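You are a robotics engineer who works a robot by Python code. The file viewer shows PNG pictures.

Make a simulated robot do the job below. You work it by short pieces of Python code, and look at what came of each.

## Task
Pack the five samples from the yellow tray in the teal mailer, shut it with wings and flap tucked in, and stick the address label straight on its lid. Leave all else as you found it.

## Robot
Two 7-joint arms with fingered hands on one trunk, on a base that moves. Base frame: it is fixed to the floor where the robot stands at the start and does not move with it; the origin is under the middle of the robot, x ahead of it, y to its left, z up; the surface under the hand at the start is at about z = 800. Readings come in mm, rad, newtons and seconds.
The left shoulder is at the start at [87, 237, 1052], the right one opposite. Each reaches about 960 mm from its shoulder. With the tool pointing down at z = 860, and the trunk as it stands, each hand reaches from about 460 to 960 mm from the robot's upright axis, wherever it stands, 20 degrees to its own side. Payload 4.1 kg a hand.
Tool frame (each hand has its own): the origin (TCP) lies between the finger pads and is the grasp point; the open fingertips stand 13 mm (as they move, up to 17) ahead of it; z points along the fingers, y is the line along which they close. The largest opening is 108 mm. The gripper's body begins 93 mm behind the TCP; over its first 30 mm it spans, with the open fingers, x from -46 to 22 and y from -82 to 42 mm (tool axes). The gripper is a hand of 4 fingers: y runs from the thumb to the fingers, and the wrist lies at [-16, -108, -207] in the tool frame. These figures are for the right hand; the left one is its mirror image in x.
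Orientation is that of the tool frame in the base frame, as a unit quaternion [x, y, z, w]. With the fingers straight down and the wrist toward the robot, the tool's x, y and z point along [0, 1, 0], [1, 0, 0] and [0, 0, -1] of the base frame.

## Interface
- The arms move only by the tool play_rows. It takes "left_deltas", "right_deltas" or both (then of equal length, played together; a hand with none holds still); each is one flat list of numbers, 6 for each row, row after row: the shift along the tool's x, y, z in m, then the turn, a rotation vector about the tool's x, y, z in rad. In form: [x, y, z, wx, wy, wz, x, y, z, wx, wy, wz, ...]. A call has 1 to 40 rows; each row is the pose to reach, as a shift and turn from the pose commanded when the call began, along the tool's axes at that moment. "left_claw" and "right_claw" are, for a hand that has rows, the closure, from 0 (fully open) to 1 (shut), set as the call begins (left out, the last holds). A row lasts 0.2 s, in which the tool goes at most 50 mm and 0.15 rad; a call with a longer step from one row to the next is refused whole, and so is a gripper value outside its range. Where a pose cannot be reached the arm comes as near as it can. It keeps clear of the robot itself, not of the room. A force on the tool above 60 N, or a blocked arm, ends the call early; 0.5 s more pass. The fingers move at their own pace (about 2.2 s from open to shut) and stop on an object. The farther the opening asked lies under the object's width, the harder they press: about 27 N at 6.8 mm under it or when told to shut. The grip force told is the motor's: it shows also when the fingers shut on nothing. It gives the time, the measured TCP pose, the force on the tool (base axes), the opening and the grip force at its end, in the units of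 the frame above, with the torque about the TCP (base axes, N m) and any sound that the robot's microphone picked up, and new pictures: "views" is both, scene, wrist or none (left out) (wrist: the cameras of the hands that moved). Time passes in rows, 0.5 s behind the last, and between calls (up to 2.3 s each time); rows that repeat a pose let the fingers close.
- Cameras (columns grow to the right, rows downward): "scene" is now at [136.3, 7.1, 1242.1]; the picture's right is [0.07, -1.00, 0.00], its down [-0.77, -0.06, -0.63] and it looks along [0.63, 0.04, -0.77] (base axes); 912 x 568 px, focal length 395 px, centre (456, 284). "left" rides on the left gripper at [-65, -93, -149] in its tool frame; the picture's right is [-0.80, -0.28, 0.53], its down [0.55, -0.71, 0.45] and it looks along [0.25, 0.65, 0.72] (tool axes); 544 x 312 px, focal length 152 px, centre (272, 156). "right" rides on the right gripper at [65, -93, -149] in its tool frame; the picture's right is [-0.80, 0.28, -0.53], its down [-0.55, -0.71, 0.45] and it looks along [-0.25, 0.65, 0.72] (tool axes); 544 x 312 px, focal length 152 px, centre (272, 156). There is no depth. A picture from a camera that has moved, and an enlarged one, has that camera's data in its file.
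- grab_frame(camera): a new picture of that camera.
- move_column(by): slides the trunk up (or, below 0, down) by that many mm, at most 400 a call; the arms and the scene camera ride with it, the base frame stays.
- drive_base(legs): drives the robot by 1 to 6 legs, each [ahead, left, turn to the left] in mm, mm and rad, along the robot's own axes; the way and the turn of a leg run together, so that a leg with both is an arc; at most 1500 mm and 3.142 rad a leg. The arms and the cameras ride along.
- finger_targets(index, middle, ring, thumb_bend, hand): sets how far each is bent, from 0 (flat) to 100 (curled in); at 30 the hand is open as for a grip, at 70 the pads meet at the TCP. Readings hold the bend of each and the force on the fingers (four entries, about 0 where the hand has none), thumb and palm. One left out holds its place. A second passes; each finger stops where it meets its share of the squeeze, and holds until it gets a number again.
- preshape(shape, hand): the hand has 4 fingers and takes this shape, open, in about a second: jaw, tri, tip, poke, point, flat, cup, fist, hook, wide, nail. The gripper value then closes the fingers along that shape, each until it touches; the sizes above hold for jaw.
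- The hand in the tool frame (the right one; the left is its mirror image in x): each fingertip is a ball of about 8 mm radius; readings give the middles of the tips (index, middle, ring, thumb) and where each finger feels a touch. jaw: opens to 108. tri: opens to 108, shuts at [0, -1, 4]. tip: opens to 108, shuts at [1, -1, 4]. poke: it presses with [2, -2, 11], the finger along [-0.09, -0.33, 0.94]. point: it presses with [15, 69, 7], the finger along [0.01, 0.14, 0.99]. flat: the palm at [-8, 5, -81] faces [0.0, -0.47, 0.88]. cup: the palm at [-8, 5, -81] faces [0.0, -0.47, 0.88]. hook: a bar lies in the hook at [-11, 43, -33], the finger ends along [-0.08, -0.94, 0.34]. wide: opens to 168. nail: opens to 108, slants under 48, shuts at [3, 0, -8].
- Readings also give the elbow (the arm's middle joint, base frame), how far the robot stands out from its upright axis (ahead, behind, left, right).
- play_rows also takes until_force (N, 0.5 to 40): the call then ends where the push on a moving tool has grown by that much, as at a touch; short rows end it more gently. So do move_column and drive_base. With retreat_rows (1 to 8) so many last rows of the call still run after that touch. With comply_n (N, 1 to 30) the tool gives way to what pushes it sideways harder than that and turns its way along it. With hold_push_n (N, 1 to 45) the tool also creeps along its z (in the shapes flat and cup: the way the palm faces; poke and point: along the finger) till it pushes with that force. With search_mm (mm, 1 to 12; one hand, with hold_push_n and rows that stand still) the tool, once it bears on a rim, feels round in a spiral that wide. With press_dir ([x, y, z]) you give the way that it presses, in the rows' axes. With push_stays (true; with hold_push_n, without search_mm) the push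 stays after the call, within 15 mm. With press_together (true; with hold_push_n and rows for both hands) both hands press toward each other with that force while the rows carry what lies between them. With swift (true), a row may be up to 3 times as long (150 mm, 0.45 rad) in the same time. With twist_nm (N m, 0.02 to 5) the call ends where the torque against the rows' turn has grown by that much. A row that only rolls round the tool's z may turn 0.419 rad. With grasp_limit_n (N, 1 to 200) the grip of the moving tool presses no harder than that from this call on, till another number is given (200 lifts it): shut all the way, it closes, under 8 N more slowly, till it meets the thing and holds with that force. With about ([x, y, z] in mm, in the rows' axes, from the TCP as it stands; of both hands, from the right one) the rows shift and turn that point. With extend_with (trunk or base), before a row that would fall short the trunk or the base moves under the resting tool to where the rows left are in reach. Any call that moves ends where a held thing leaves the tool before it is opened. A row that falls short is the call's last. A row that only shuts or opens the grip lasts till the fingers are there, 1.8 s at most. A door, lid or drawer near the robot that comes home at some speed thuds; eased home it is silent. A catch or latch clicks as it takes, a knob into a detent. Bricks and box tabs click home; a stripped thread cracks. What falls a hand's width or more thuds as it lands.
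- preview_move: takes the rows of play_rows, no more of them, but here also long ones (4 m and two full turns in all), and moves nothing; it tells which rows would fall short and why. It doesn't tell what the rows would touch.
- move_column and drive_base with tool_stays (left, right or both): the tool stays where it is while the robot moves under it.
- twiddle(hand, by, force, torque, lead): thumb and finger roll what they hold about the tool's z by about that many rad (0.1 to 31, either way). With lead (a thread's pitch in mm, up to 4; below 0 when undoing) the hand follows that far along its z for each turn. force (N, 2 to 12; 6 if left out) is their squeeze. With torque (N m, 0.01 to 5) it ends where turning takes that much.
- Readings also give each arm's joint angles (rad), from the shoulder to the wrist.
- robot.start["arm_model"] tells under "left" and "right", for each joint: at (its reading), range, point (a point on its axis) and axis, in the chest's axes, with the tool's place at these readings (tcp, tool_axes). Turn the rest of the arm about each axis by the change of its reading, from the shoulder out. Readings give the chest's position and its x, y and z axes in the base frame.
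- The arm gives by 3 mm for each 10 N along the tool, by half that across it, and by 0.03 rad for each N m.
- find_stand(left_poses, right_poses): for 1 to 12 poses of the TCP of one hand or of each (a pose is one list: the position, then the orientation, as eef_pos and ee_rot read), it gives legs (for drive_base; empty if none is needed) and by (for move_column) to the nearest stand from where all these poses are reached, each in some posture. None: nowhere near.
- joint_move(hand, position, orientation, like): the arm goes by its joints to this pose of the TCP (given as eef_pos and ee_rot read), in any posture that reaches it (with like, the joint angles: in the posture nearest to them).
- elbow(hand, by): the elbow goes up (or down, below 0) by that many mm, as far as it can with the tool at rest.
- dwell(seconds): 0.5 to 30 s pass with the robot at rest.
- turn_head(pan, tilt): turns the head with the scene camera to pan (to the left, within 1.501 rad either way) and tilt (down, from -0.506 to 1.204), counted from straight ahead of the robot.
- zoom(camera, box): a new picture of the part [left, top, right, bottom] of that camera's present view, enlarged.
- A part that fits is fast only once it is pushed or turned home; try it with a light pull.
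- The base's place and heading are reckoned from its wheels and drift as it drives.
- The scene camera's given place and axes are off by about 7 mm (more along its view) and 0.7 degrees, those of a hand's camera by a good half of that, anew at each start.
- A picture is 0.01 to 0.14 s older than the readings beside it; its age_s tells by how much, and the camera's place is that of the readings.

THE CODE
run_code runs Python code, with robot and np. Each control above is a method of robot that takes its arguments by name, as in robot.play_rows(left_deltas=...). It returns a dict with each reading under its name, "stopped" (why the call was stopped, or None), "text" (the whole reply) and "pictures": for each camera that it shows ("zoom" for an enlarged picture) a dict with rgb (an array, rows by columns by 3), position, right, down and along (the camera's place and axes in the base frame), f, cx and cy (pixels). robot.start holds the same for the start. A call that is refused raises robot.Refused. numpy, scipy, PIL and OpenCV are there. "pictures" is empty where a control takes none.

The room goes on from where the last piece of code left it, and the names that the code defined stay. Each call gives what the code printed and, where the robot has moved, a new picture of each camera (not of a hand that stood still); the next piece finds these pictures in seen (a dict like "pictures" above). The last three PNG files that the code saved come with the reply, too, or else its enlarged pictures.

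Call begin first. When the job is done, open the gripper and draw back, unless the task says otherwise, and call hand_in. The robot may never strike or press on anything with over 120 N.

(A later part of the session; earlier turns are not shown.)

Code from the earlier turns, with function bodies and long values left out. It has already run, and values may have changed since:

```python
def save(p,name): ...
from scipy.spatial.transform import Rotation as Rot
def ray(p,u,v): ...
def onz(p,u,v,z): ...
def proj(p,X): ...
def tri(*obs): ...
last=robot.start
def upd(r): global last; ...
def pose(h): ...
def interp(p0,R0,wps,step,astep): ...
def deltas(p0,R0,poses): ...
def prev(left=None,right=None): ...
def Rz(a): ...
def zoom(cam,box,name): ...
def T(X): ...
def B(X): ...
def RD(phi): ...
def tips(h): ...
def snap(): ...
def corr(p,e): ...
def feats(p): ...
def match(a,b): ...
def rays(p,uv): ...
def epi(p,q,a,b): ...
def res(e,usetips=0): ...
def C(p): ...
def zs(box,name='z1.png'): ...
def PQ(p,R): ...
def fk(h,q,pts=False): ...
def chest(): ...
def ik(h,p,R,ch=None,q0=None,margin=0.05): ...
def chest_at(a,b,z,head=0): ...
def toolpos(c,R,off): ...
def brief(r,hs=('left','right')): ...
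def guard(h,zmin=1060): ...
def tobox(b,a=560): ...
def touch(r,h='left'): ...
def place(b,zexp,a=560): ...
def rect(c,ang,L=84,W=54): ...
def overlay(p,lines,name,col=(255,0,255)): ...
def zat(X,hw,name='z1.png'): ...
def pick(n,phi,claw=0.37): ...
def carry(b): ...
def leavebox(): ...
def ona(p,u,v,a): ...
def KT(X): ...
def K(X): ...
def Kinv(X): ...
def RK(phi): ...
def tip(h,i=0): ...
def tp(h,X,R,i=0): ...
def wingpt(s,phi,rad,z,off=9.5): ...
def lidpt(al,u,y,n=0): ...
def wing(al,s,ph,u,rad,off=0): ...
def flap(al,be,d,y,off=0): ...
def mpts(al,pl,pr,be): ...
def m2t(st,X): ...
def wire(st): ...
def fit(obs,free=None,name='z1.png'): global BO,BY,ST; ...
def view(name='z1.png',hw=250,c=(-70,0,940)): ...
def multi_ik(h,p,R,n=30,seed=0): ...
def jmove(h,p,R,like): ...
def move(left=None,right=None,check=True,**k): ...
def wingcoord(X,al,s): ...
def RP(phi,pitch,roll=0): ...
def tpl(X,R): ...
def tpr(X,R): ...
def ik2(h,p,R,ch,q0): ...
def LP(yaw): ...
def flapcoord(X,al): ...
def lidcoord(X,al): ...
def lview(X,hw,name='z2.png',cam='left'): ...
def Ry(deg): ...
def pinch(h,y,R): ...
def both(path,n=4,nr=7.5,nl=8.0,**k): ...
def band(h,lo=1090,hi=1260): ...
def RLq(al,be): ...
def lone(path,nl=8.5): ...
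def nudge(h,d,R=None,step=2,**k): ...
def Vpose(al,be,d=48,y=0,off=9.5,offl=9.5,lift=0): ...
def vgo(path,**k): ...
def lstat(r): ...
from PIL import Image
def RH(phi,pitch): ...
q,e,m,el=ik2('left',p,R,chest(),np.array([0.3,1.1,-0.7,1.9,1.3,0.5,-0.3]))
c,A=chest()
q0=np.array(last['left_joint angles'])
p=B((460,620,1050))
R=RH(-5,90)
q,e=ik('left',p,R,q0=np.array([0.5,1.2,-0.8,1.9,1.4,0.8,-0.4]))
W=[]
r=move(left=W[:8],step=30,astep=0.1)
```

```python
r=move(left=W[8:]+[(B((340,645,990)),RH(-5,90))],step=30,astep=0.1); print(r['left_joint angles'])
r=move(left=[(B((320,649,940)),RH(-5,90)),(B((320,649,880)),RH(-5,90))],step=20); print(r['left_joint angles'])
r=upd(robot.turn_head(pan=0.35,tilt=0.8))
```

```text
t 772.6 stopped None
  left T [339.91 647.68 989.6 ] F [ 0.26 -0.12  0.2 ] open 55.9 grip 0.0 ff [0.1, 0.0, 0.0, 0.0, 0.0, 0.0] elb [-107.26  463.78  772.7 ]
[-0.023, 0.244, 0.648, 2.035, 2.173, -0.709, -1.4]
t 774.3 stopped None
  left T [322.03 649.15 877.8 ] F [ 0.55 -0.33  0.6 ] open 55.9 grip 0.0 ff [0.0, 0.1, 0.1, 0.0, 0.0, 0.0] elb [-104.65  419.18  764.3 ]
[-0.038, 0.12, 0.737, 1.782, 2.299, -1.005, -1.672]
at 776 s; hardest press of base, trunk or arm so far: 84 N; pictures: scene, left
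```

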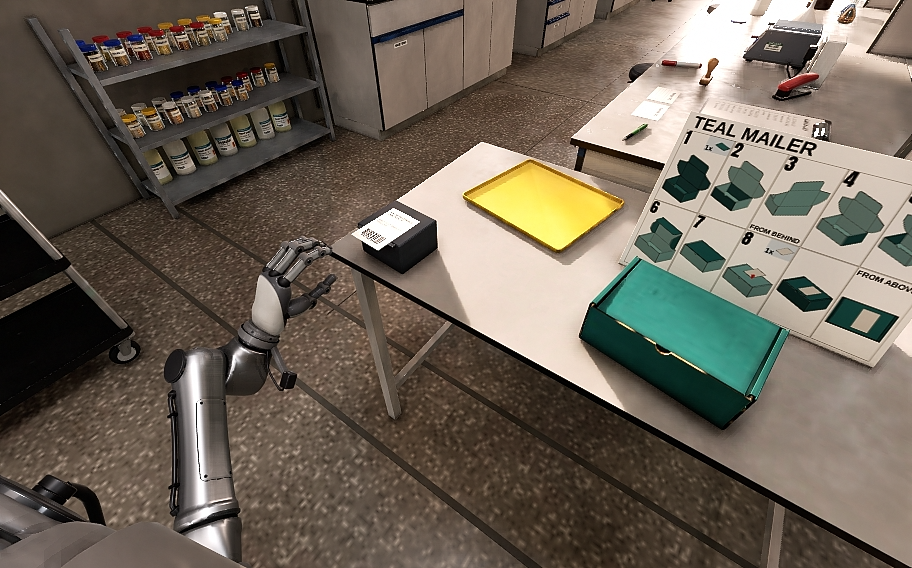

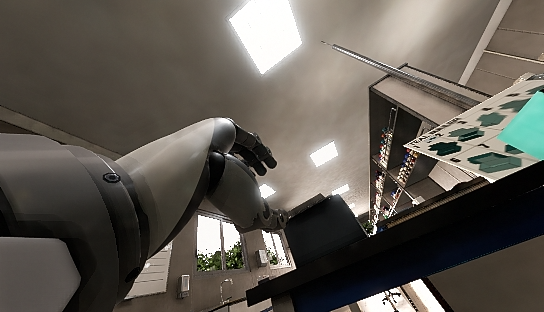

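```python
r=move(left=[(B((320,649,880)),RH(-5,90))],hold=9,left_claw=1.0,grasp_limit_n=8)
p,R=pose('left')
print([l for l in r['text'].split('\n') if l.startswith('left_')])
ZH=zat((350,650,860),110,'z1.png')
ZL=zat((465,637,876),76,'z2.png')
lv=robot.zoom(camera='left',box=[200,140,400,255]); Image.fromarray(lv['pictures']['zoom']['rgb']).save('z3.png')
```

```text
t 778.2 stopped None
  left T [318.59 647.8  880.7 ] F [ 0.42 -0.27 -0.4 ] open 0.7 grip 0.1 ff [0.1, 0.0, 0.1, 0.0, 0.0, 0.1] elb [-107.98  420.42  767.8 ]
['left_eef_pos: [520.9, 499.8, 880.7]', 'left_ee_rot: [0.596, 0.381, 0.375, 0.599]', 'left_wrist_force: [0.3, -0.4, -0.4]', 'left_mean force: [-0.07, 0.14, -0.32]', 'left_ft_torque: [-0.01, -0.01, -0.01]', 'left_opening: 0.7', 'left_grip_force: 0.1', 'left_shape: jaw', 'left_bend: [68.0, 71.0, 71.0, 69.0]', 'left_finger forces: [0.1, 0.0, 0.1, 0.0, 0.0, 0.1]', 'left_fingertips: [[-9.0, 10.2, 5.2], [9.9, 4.5, 3.7], [26.7, 4.4, -0.3], [-0.8, -10.1, 2.6]]', 'left_joint angles: [-0.047, 0.126, 0.731, 1.796, 2.299, -0.993, -1.648]', 'left_elbow: [42.3, 432.0, 767.8]']
at 778 s; hardest press of base, trunk or arm so far: 84 N; pictures: scene, left, z1.png, z2.png, z3.png
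```

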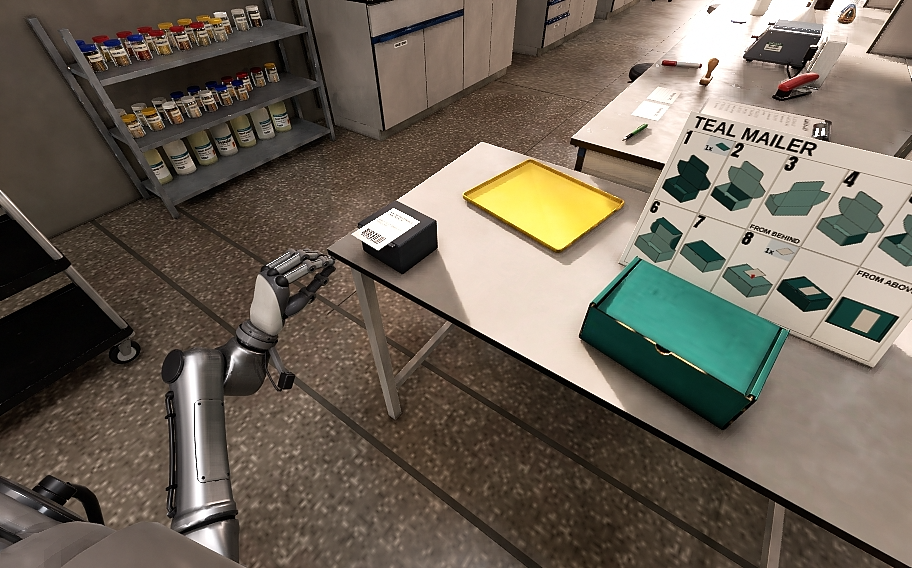

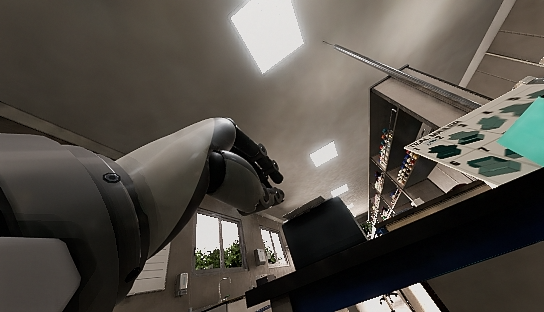

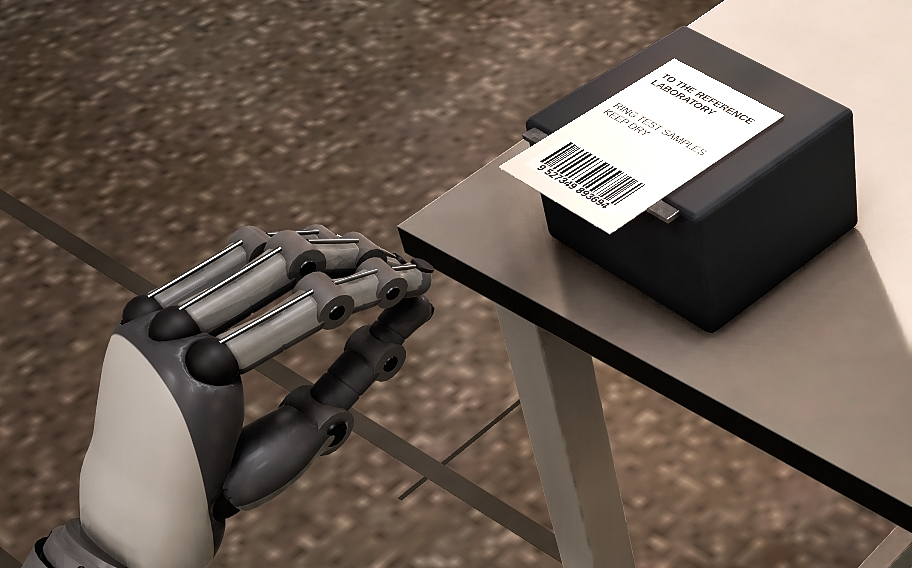

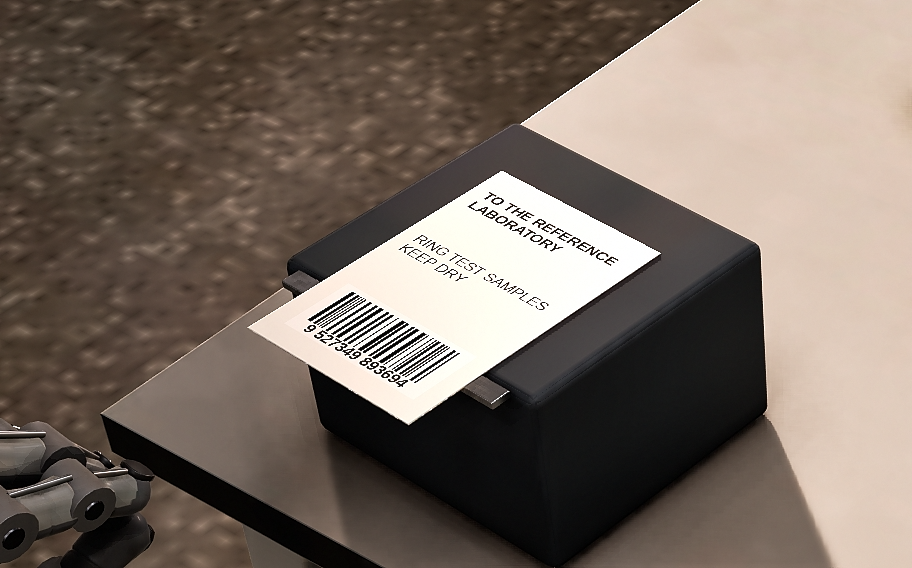

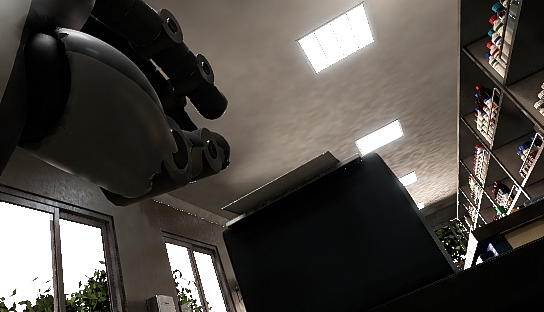

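```python
np.set_printoptions(precision=1,suppress=True)
LV=lv['pictures']['zoom']
for z in (872,876,880):
    P=[T(onz(ZL,*uv,z)) for uv in [(501,170),(661,256),(409,424),(248,327)]]
    print(z,[p[:2] for p in P],[round(np.linalg.norm(P[i]-P[(i+1)%4]),1) for i in range(4)], 'bar',T(onz(ZL,492,404,z-2)))
print(T(onz(ZL,553,566,800)),T(onz(ZL,766,413,800)),T(onz(ZL,323,428,800)))
for a,b in [((409,424),(329,151)),((248,327),(221,209))]:
    X,e=tri((ZL,*a),(LV,*b)); print(T(X),e)
tp_=tips('left'); print([T(t) for t in tp_]); print([proj(LV,t) for t in tp_]); print([proj(ZH,t) for t in tp_])
overlay(LV,[[T(t)] for t in tp_],'z1.png'); overlay(ZH,[[T(t)] for t in tp_],'z2.png')
```

```text
872 [array([527.9, 674.7]), array([519.8, 596.8]), array([406.5, 607.5]), array([413.3, 684.1])] [np.float64(78.4), np.float64(113.8), np.float64(76.9), np.float64(115.0)] bar [430.2 594.3 870. ]
876 [array([523.7, 670.5]), array([515.6, 593.2]), array([403.3, 603.9]), array([410. , 679.8])] [np.float64(77.7), np.float64(112.8), np.float64(76.3), np.float64(114.0)] bar [426.8 590.8 874. ]
880 [array([519.5, 666.2]), array([511.5, 589.6]), array([400.1, 600.2]), array([406.8, 675.5])] [np.float64(77.1), np.float64(111.9), np.float64(75.6), np.float64(113.1)] bar [423.4 587.2 878. ]
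[436.6 583.6 800. ] [541.3 571.7 800. ] [445.1 697.7 800. ]
[403.7 605.4 875.8] [1.1, 1.1]
[410.  680.9 876. ] [0.8, 0.8]
[array([322.9, 638.4, 891. ]), array([323.2, 657.3, 885.1]), array([320.8, 674.4, 884.8]), array([321.1, 646.7, 870.6])]
[array([213.5, 102.3]), array([183. , 131.9]), array([150. , 147.4]), array([209.8, 147.3])]
[array([413.8, 278.5]), array([386.6, 271.8]), array([355.1, 260.4]), array([408., 309.])]
at 778 s; hardest press of base, trunk or arm so far: 84 N; pictures: z1.png, z2.png
```

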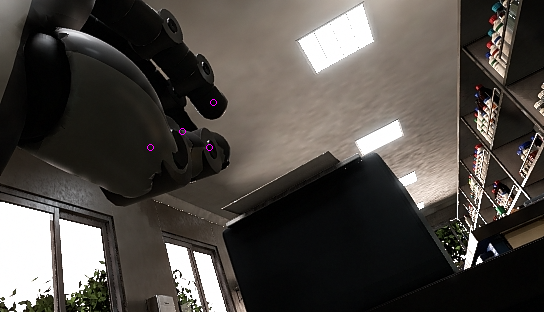

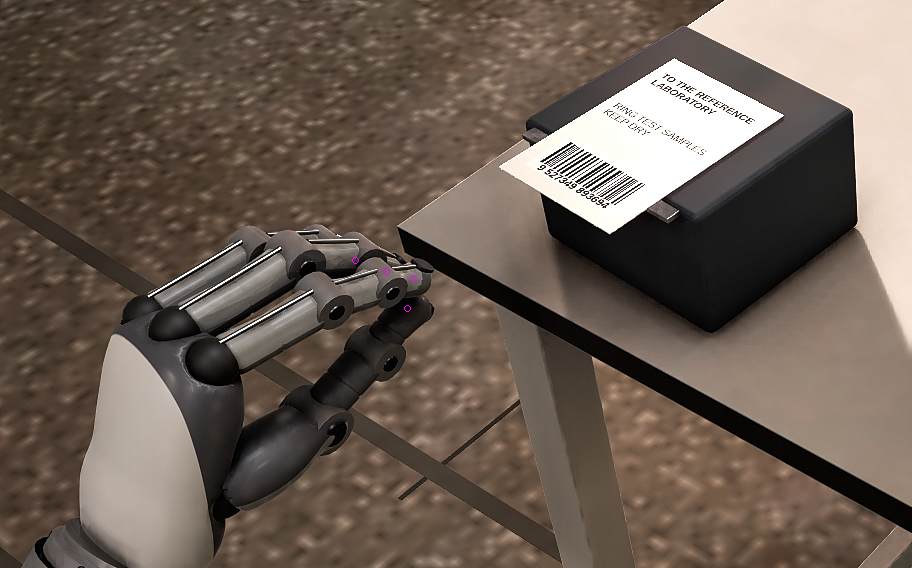

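```python
r=upd(robot.preshape(shape='tri',hand='left'))
PRE=B((320,649.5,876))
r=move(left=[(PRE,RH(-5,90))],hold=13,left_claw=1.0,grasp_limit_n=15); print(r['left_fingertips'],r['left_bend'],r['left_finger forces'])
ZH=zat((350,650,860),110,'z1.png')
r=move(left=[(PRE,RH(-5,90))],hold=5,left_claw=0.8); print(r['left_fingertips'],r['left_bend'])
```

```text
t 782.4 stopped None
  left T [318.4 649.3 877.4] F [-0.  -0.2 -0.1] open 55.7 grip 0.0 ff [0.0, 0.0, 0.0, 0.0, 0.0, 0.0] elb [-108.2  421.9  766.4]
[[-8.7, 59.1, 3.8], [10.5, 18.3, 4.6], [25.3, -7.8, -60.6], [2.2, -28.1, 3.3]] [31.0, 63.0, 95.0, 53.0] [0.0, 0.0, 0.0, 0.0, 0.0, 0.0]
t 785.3 stopped None
  left T [321.9 648.  875.4] F [-0.5  0.3  0.2] open 22.0 grip 0.3 ff [0.1, 0.0, 0.0, 0.0, 0.0, 0.0] elb [-105.5  422.4  767.1]
[[-9.1, 19.6, 3.4], [10.5, 18.3, 4.6], [25.3, -7.8, -60.6], [-0.4, -18.3, 2.9]] [60.0, 63.0, 95.0, 63.0]
at 785 s; hardest press of base, trunk or arm so far: 84 N; pictures: scene, left, z1.png
```

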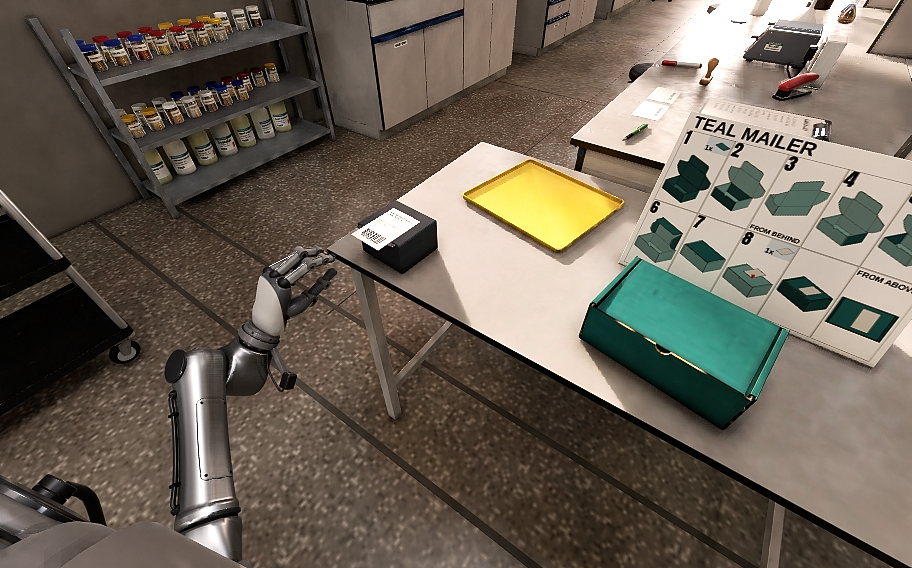

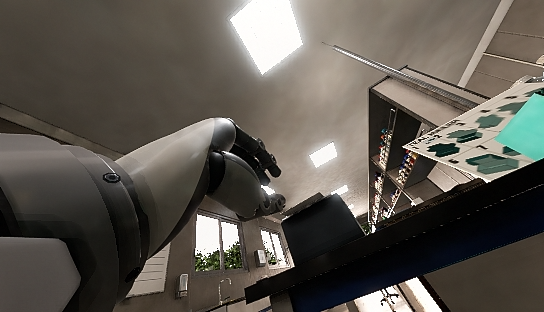

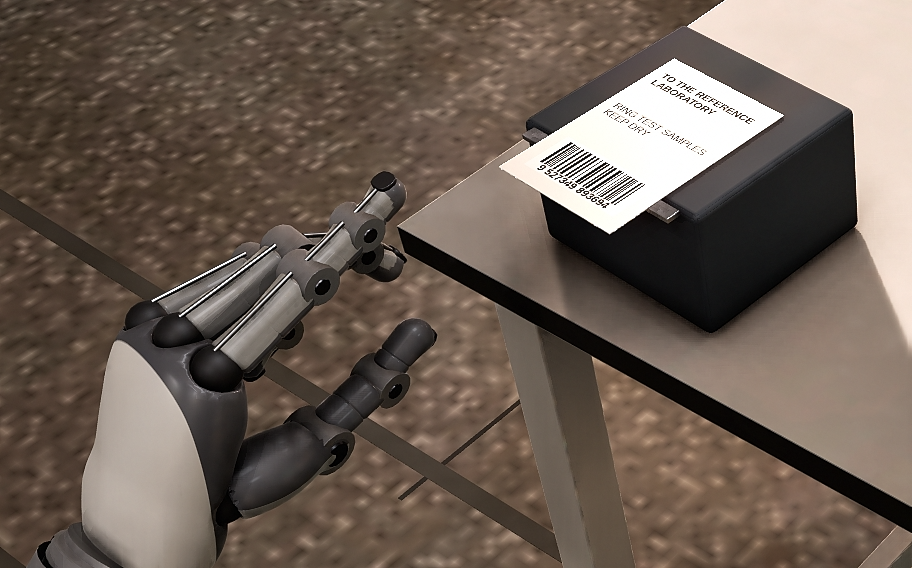

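```python
r=move(left=[(PRE,RH(-5,90))],hold=7,left_claw=1.0,grasp_limit_n=200); print(r['left_fingertips'],r['left_bend'],r['left_finger forces']); touch(r)
ZH=zat((350,650,860),110,'z1.png')
r=move(left=[(PRE,RH(-5,90))],hold=5,left_claw=0.8); print(r['left_fingertips'],r['left_bend'])
r=move(left=[(PRE,RH(-5,90))],hold=7,left_claw=1.0,grasp_limit_n=12); print(r['left_fingertips'],r['left_bend'],r['left_finger forces']); touch(r)
r=move(left=[(PRE,RH(-5,90))],hold=5,left_claw=0.8); print(r['left_fingertips'],r['left_bend'])
```

```text
t 787.4 stopped None
  left T [319.  650.4 876.9] F [-0.4  0.4 -0.3] open 0.1 grip 26.9 ff [0.0, 0.1, 0.0, 0.1, 0.1, 0.1] elb [-109.5  422.8  763.6]
[[-13.9, 3.8, 3.3], [10.9, -9.7, -2.5], [26.8, -7.1, -68.1], [-2.9, 4.2, 0.1]] [70.0, 75.0, 100.0, 74.0] [0.0, 0.1, 0.0, 0.1, 0.1, 0.1]
   [] 0.1 [0.0, 0.1, 0.0, 0.1, 0.1, 0.1]
t 790.0 stopped None
  left T [318.5 650.1 875.8] F [0.2 0.1 0.6] open 19.5 grip 0.1 ff [0.0, 0.0, 0.0, 0.0, 0.0, 0.1] elb [-108.7  426.8  765. ]
[[-9.3, 18.4, 4.2], [8.4, 18.6, 3.3], [27.5, -8.3, -60.1], [0.3, -18.2, 2.4]] [62.0, 62.0, 95.0, 63.0]
t 792.1 stopped None
  left T [320.7 649.2 876.7] F [ 0.6 -0.1 -0.5] open 0.1 grip 12.0 ff [0.1, 0.0, 0.0, 0.0, 0.0, 0.0] elb [-104.7  419.8  768.5]
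[[-11.1, 2.9, 5.1], [10.6, 1.2, 1.4], [27.2, -6.5, -67.4], [-2.1, -3.5, 1.8]] [70.0, 72.0, 100.0, 70.0] [0.1, 0.0, 0.0, 0.0, 0.0, 0.0]
   [] 0.1 [0.1, 0.0, 0.0, 0.0, 0.0, 0.0]
t 793.4 stopped None
  left T [320.5 648.8 876.2] F [-0.5 -0.6  0.1] open 21.6 grip 0.0 ff [0.0, 0.0, 0.0, 0.0, 0.1, 0.0] elb [-108.4  421.   765.4]
[[-9.2, 18.7, 4.1], [10.1, 18.6, 4.0], [26.8, -6.9, -60.5], [1.2, -18.9, 2.8]] [62.0, 62.0, 95.0, 62.0]
at 793 s; hardest press of base, trunk or arm so far: 84 N; pictures: scene, left, z1.png
```

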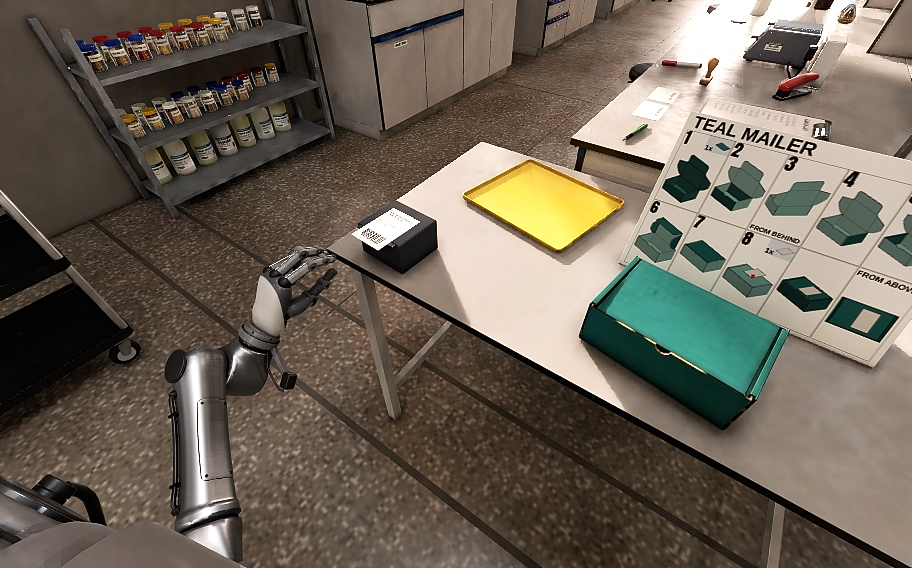

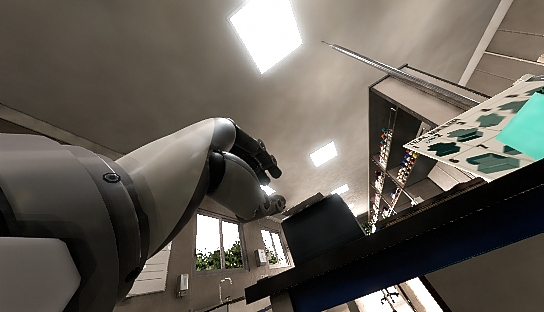

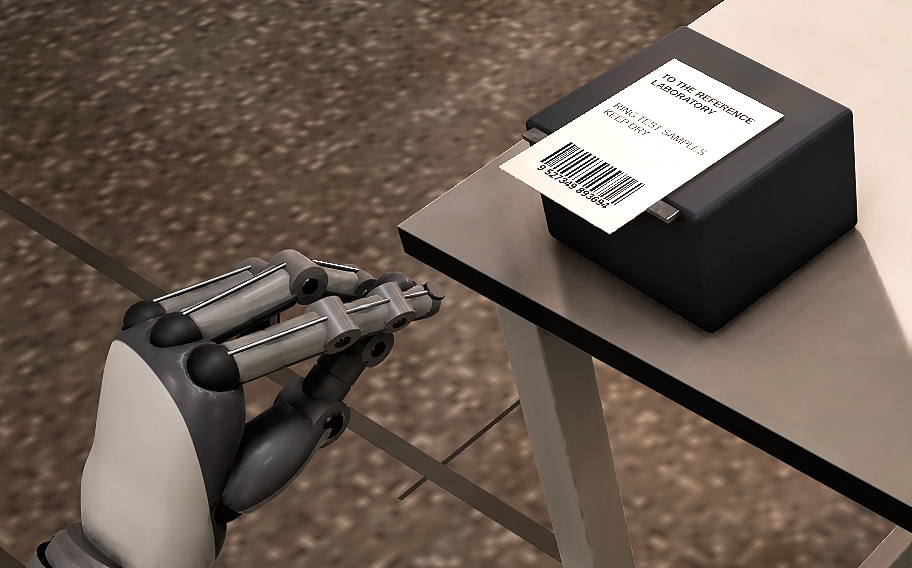

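```python
u=np.array([np.cos(np.radians(-5)),np.sin(np.radians(-5)),0]); E=np.array([406.7,642,876])
r=move(left=[(B(E-25*u),RH(-5,90))],step=15,hold=1)
r=move(left=[(B(E+8*u),RH(-5,90))],step=5,hold=1,until_force=3)
print([T(t) for t in tips('left')], last['left_joint angles']); print((RH(-5,90).inv()*pose('left')[1]).as_rotvec()*57.3)
ZH=zat((440,640,876),76,'z1.png')
lv=robot.zoom(camera='left',box=[220,140,340,209]); Image.fromarray(lv['pictures']['zoom']['rgb']).save('z2.png')
```

```text
t 794.8 stopped None
  left T [384.  643.5 875.1] F [-0.3  0.4 -0.3] open 21.6 grip 0.0 ff [0.0, 0.1, 0.1, 0.1, 0.1, 0.0] elb [-56.7 426.9 767.2]
t 796.9 stopped None
  left T [412.9 643.5 876.7] F [ 0.1 -0.7  0.7] open 21.6 grip 0.0 ff [0.1, 0.0, 0.1, 0.0, 0.1, 0.1] elb [-33.1 436.2 772.6]
[array([416.2, 634. , 895.4]), array([417.8, 653.2, 895.3]), array([355.1, 675.7, 869.8]), array([415.8, 644.4, 857.8])] [0.138, 0.12, 0.681, 1.632, 2.21, -0.962, -1.731]
[-0.  -0.2  0. ]
at 797 s; hardest press of base, trunk or arm so far: 84 N; pictures: scene, left, z1.png, z2.png
```

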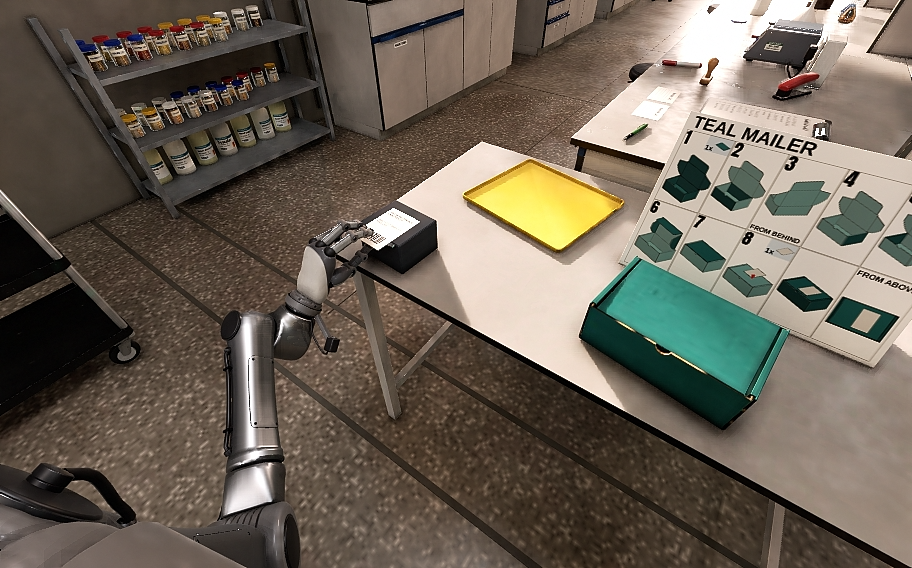

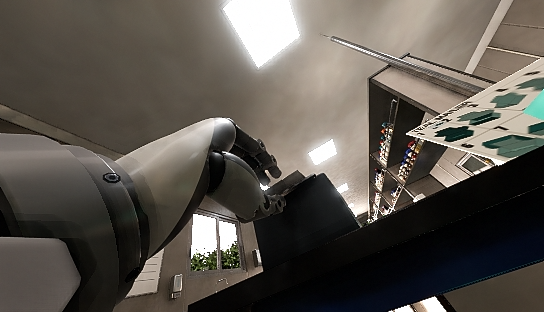

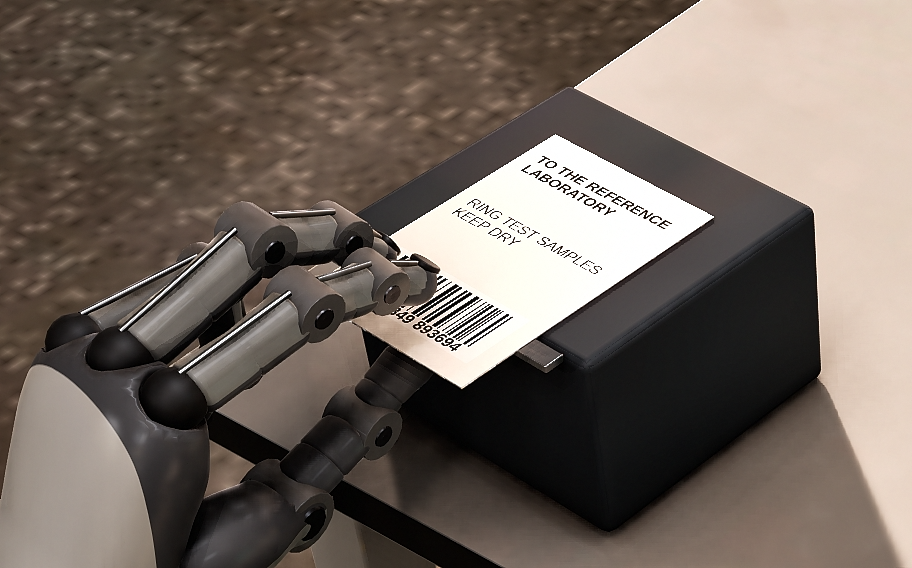

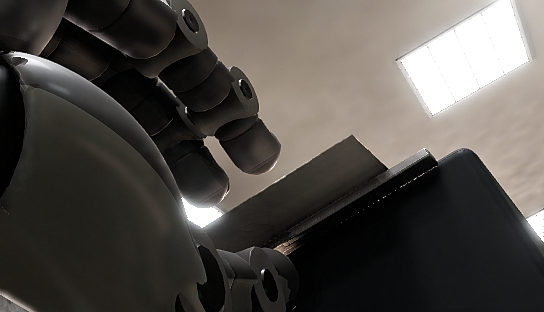

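```python
r=move(left=[(B(E+9.5*u),RH(-5,90))],step=5,hold=1,until_force=3)
print([T(t) for t in tips('left')])
r=upd(robot.play_rows(left_deltas=[0]*6*7,left_claw=1.0,grasp_limit_n=10)); brief(r,['left']); touch(r); print(r['left_fingertips'],r['left_bend'])
print([T(t) for t in tips('left')])
ZH=zat((440,640,876),76,'z1.png')
lv=robot.zoom(camera='left',box=[220,140,340,209]); Image.fromarray(lv['pictures']['zoom']['rgb']).save('z2.png')
```

```text
t 797.5 stopped None
  left T [416.2 641.4 875.7] F [ 0.1 -0.2 -0.2] open 21.6 grip 0.1 ff [0.1, 0.1, 0.1, 0.0, 0.0, 0.0] elb [-32.5 434.1 770.3]
[array([419.4, 631.9, 894.4]), array([421.1, 651.2, 894.2]), array([358.3, 673.4, 868.7]), array([419.1, 642.2, 856.8])]
t 800.2 stopped None
  left T [415.6 641.7 876.9] F [1.7 0.5 3.1] open 0.1 grip 10.3 ff [5.0, 5.2, 0.0, 0.1, 7.5, 0.0] elb [-32.7 434.8 773.4]
   ['left_touch: [[-10.1, -1.1, 5.3], [7.9, -1.0, 3.7], -, [-0.9, -0.6, 3.1]]'] 0.1 [5.0, 5.2, 0.0, 0.1, 7.5, 0.0]
[[-10.3, 4.9, 5.1], [7.7, 5.6, 4.2], [28.4, -4.6, -71.2], [-1.1, -6.8, 3.1]] [70.0, 71.0, 100.0, 70.0]
[array([419.8, 631. , 881.8]), array([420.5, 649. , 882.5]), array([347.1, 676.1, 872.3]), array([418.6, 640.3, 870.1])]
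at 800 s; hardest press of base, trunk or arm so far: 84 N; pictures: scene, left, z1.png, z2.png
```

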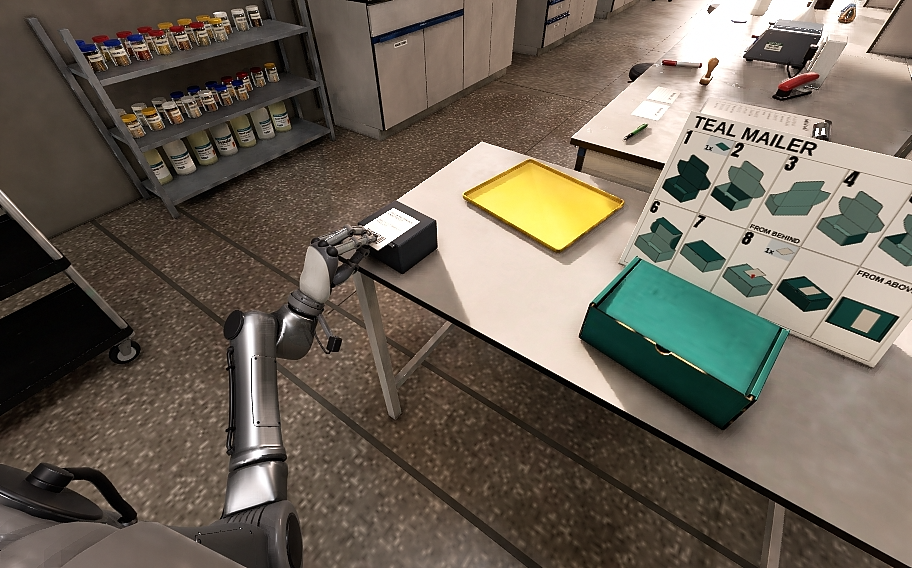

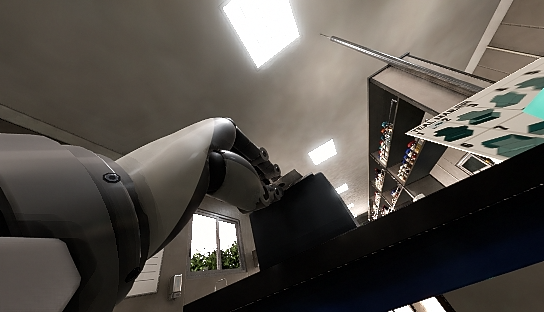

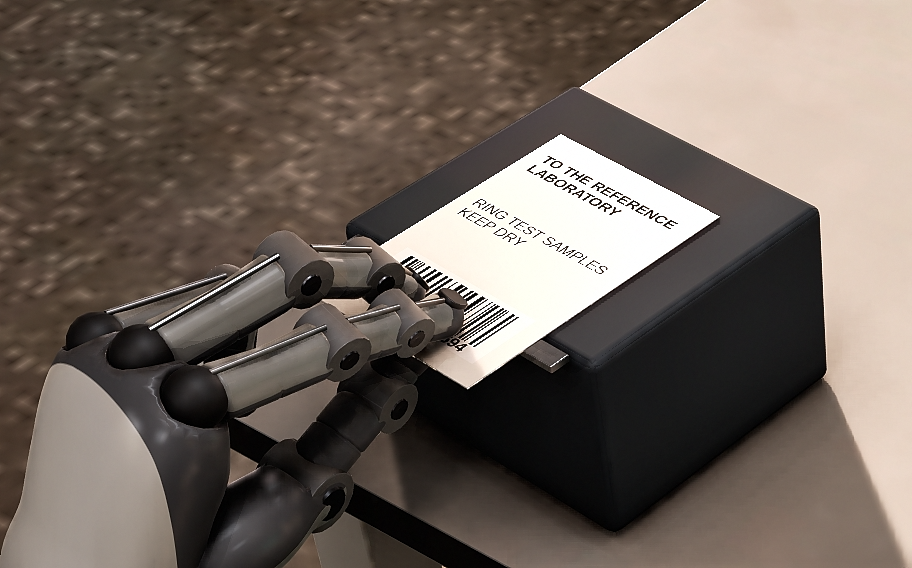

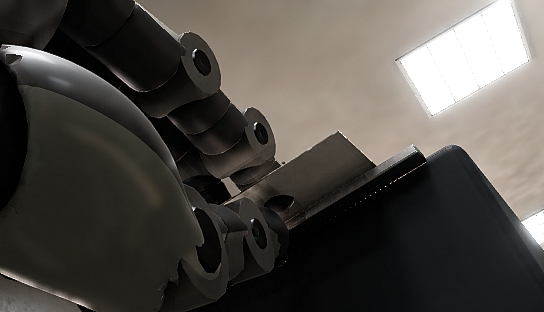

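```python
p0,R0=pose('left')
d=B(-u*1.0+np.array([0,0,0.5])); d/=np.linalg.norm(d)
r=move(left=[(p0+d*12,R0)],step=2,hold=1,until_force=6); touch(r); print(r['left_fingertips'])
ZH=zat((440,640,876),76,'z1.png')
lv=robot.zoom(camera='left',box=[220,140,340,209]); Image.fromarray(lv['pictures']['zoom']['rgb']).save('z2.png')
```

```text
t 801.6 stopped stopped in row 4 (left hand): the force on the tool changed by as much as was asked; the commanded pose now lies on the row's line, as far along as the tool got
  left T [414.1 642.4 876.7] F [-1.3 -1.3  0.3] open 0.1 grip 9.9 ff [4.3, 4.6, 0.0, 0.1, 8.8, 0.0] elb [-35.3 432.2 772.3]
   ['left_touch: [[-9.8, -1.6, 3.9], [7.6, -1.4, 4.9], -, [-1.2, -1.8, 3.4]]'] 0.1 [4.3, 4.6, 0.0, 0.1, 8.8, 0.0]
[[-9.3, 4.2, 3.8], [9.5, 4.0, 3.4], [28.4, -4.6, -71.2], [-0.7, -8.0, 3.6]]
at 802 s; hardest press of base, trunk or arm so far: 84 N; pictures: scene, left, z1.png, z2.png
```

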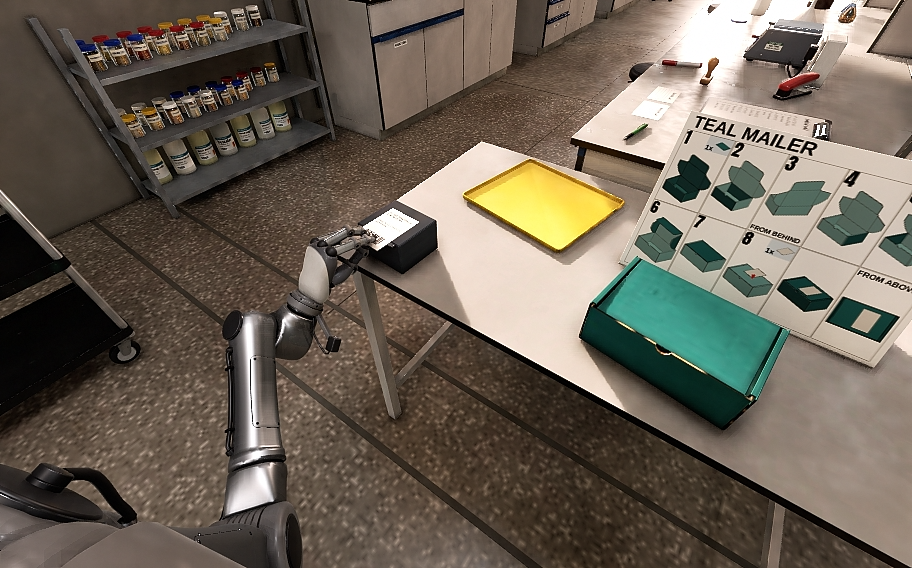

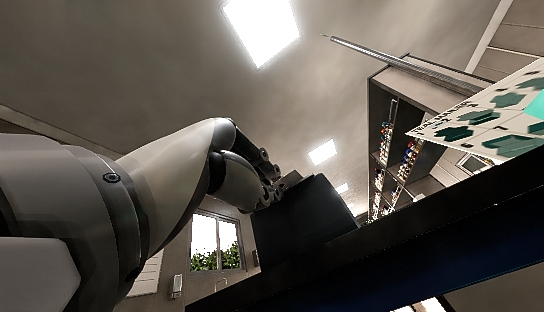

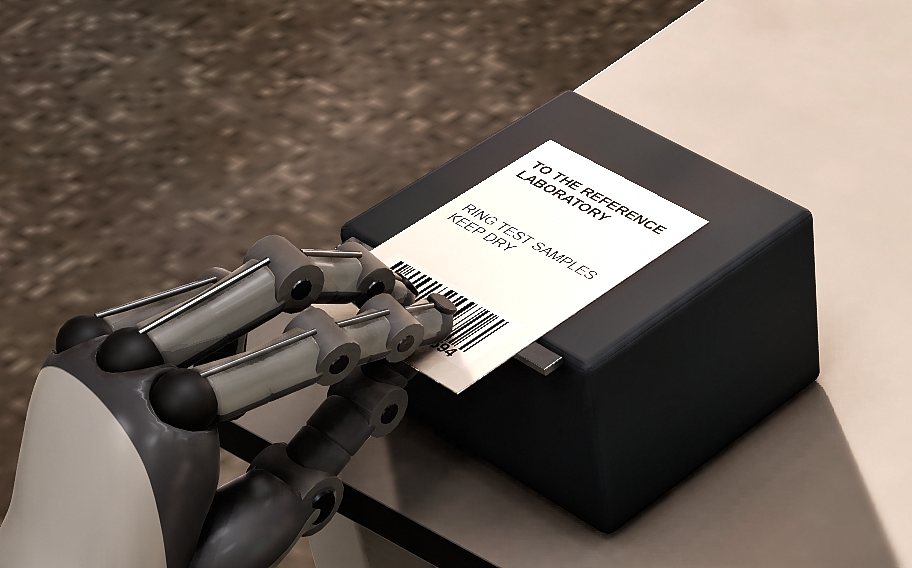

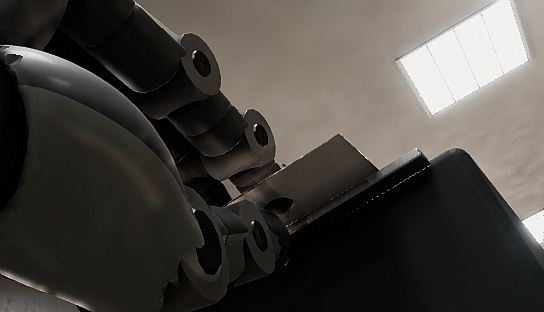

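```python
p0,R0=pose('left')
d=B(-u*1.0+np.array([0,0,1.0])); d/=np.linalg.norm(d)
r=move(left=[(p0+d*25,RH(-5,90))],step=3,hold=1,until_force=6); touch(r); print(r['left_fingertips'])
ZH=zat((440,640,876),76,'z1.png')
lv=robot.zoom(camera='left',box=[220,140,340,209]); Image.fromarray(lv['pictures']['zoom']['rgb']).save('z2.png')
```

```text
t 803.7 stopped None
  left T [396.9 642.2 894.2] F [ 0.3 -0.9 -0.5] open 0.1 grip 10.1 ff [4.5, 4.3, 0.1, 0.0, 8.8, 0.0] elb [-49.8 432.2 770.6]
   ['left_touch: [[-9.8, -0.1, 3.8], [7.7, -1.0, 4.0], -, [-1.2, -2.4, 2.4]]'] 0.1 [4.5, 4.3, 0.1, 0.0, 8.8, 0.0]
[[-9.3, 4.2, 3.8], [9.5, 4.0, 3.4], [28.4, -4.6, -71.2], [-0.7, -8.0, 3.6]]
at 804 s; hardest press of base, trunk or arm so far: 84 N; pictures: scene, left, z1.png, z2.png
```

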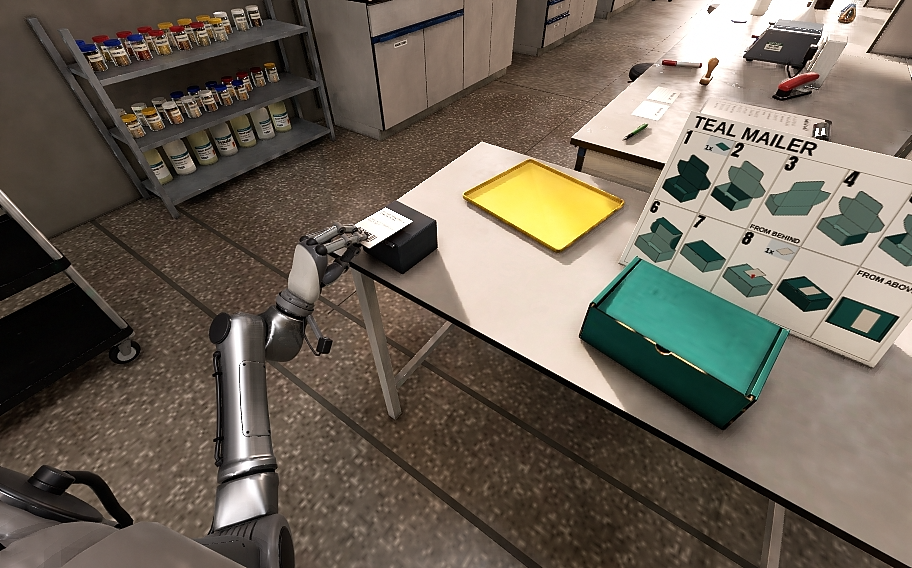

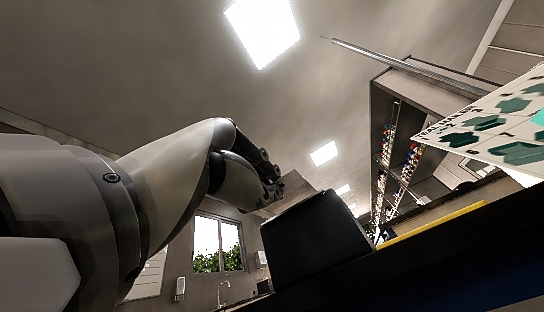

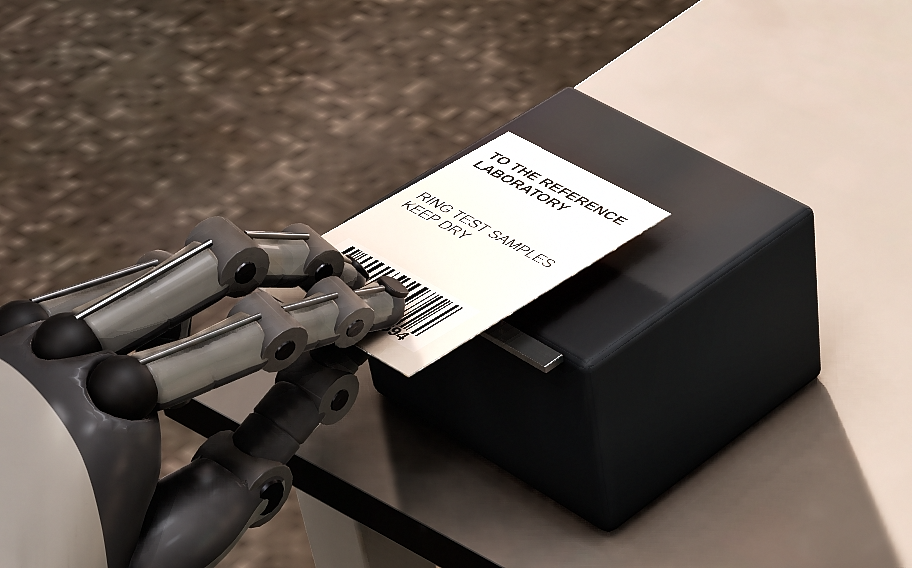

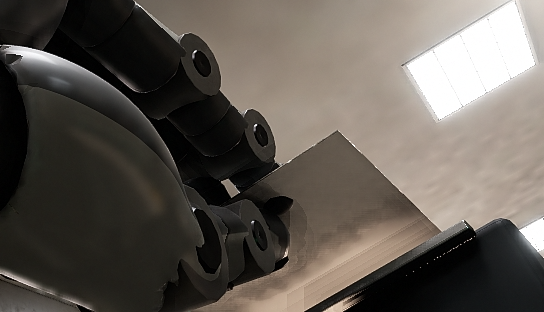

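```python
r=move(left=[(B((390,640,930)),RH(-5,90)),(B((390,600,980)),RH(-5,88))],step=10,hold=1); touch(r); print(r['left_joint angles'])
ZH=zat((435,597,975),76,'z1.png')
lv=robot.zoom(camera='left',box=[200,150,360,242]); LV=lv['pictures']['zoom']; Image.fromarray(LV['rgb']).resize((1088,624),Image.LANCZOS).save('z2.png')
```

```text
t 806.6 stopped None
  left T [390.8 601.3 978.6] F [ 1.1 -0.9  0.4] open 0.1 grip 10.4 ff [4.4, 3.3, 0.0, 0.1, 7.7, 0.0] elb [-95.7 459.6 775. ]
   ['left_touch: [[-9.1, -1.2, 3.8], [9.8, -1.5, 3.9], -, [-1.1, -2.2, 3.5]]'] 0.1 [4.4, 3.3, 0.0, 0.1, 7.7, 0.0]
[-0.003, 0.236, 0.468, 2.068, 2.066, -0.553, -1.415]
at 807 s; hardest press of base, trunk or arm so far: 84 N; pictures: scene, left, z1.png, z2.png
```

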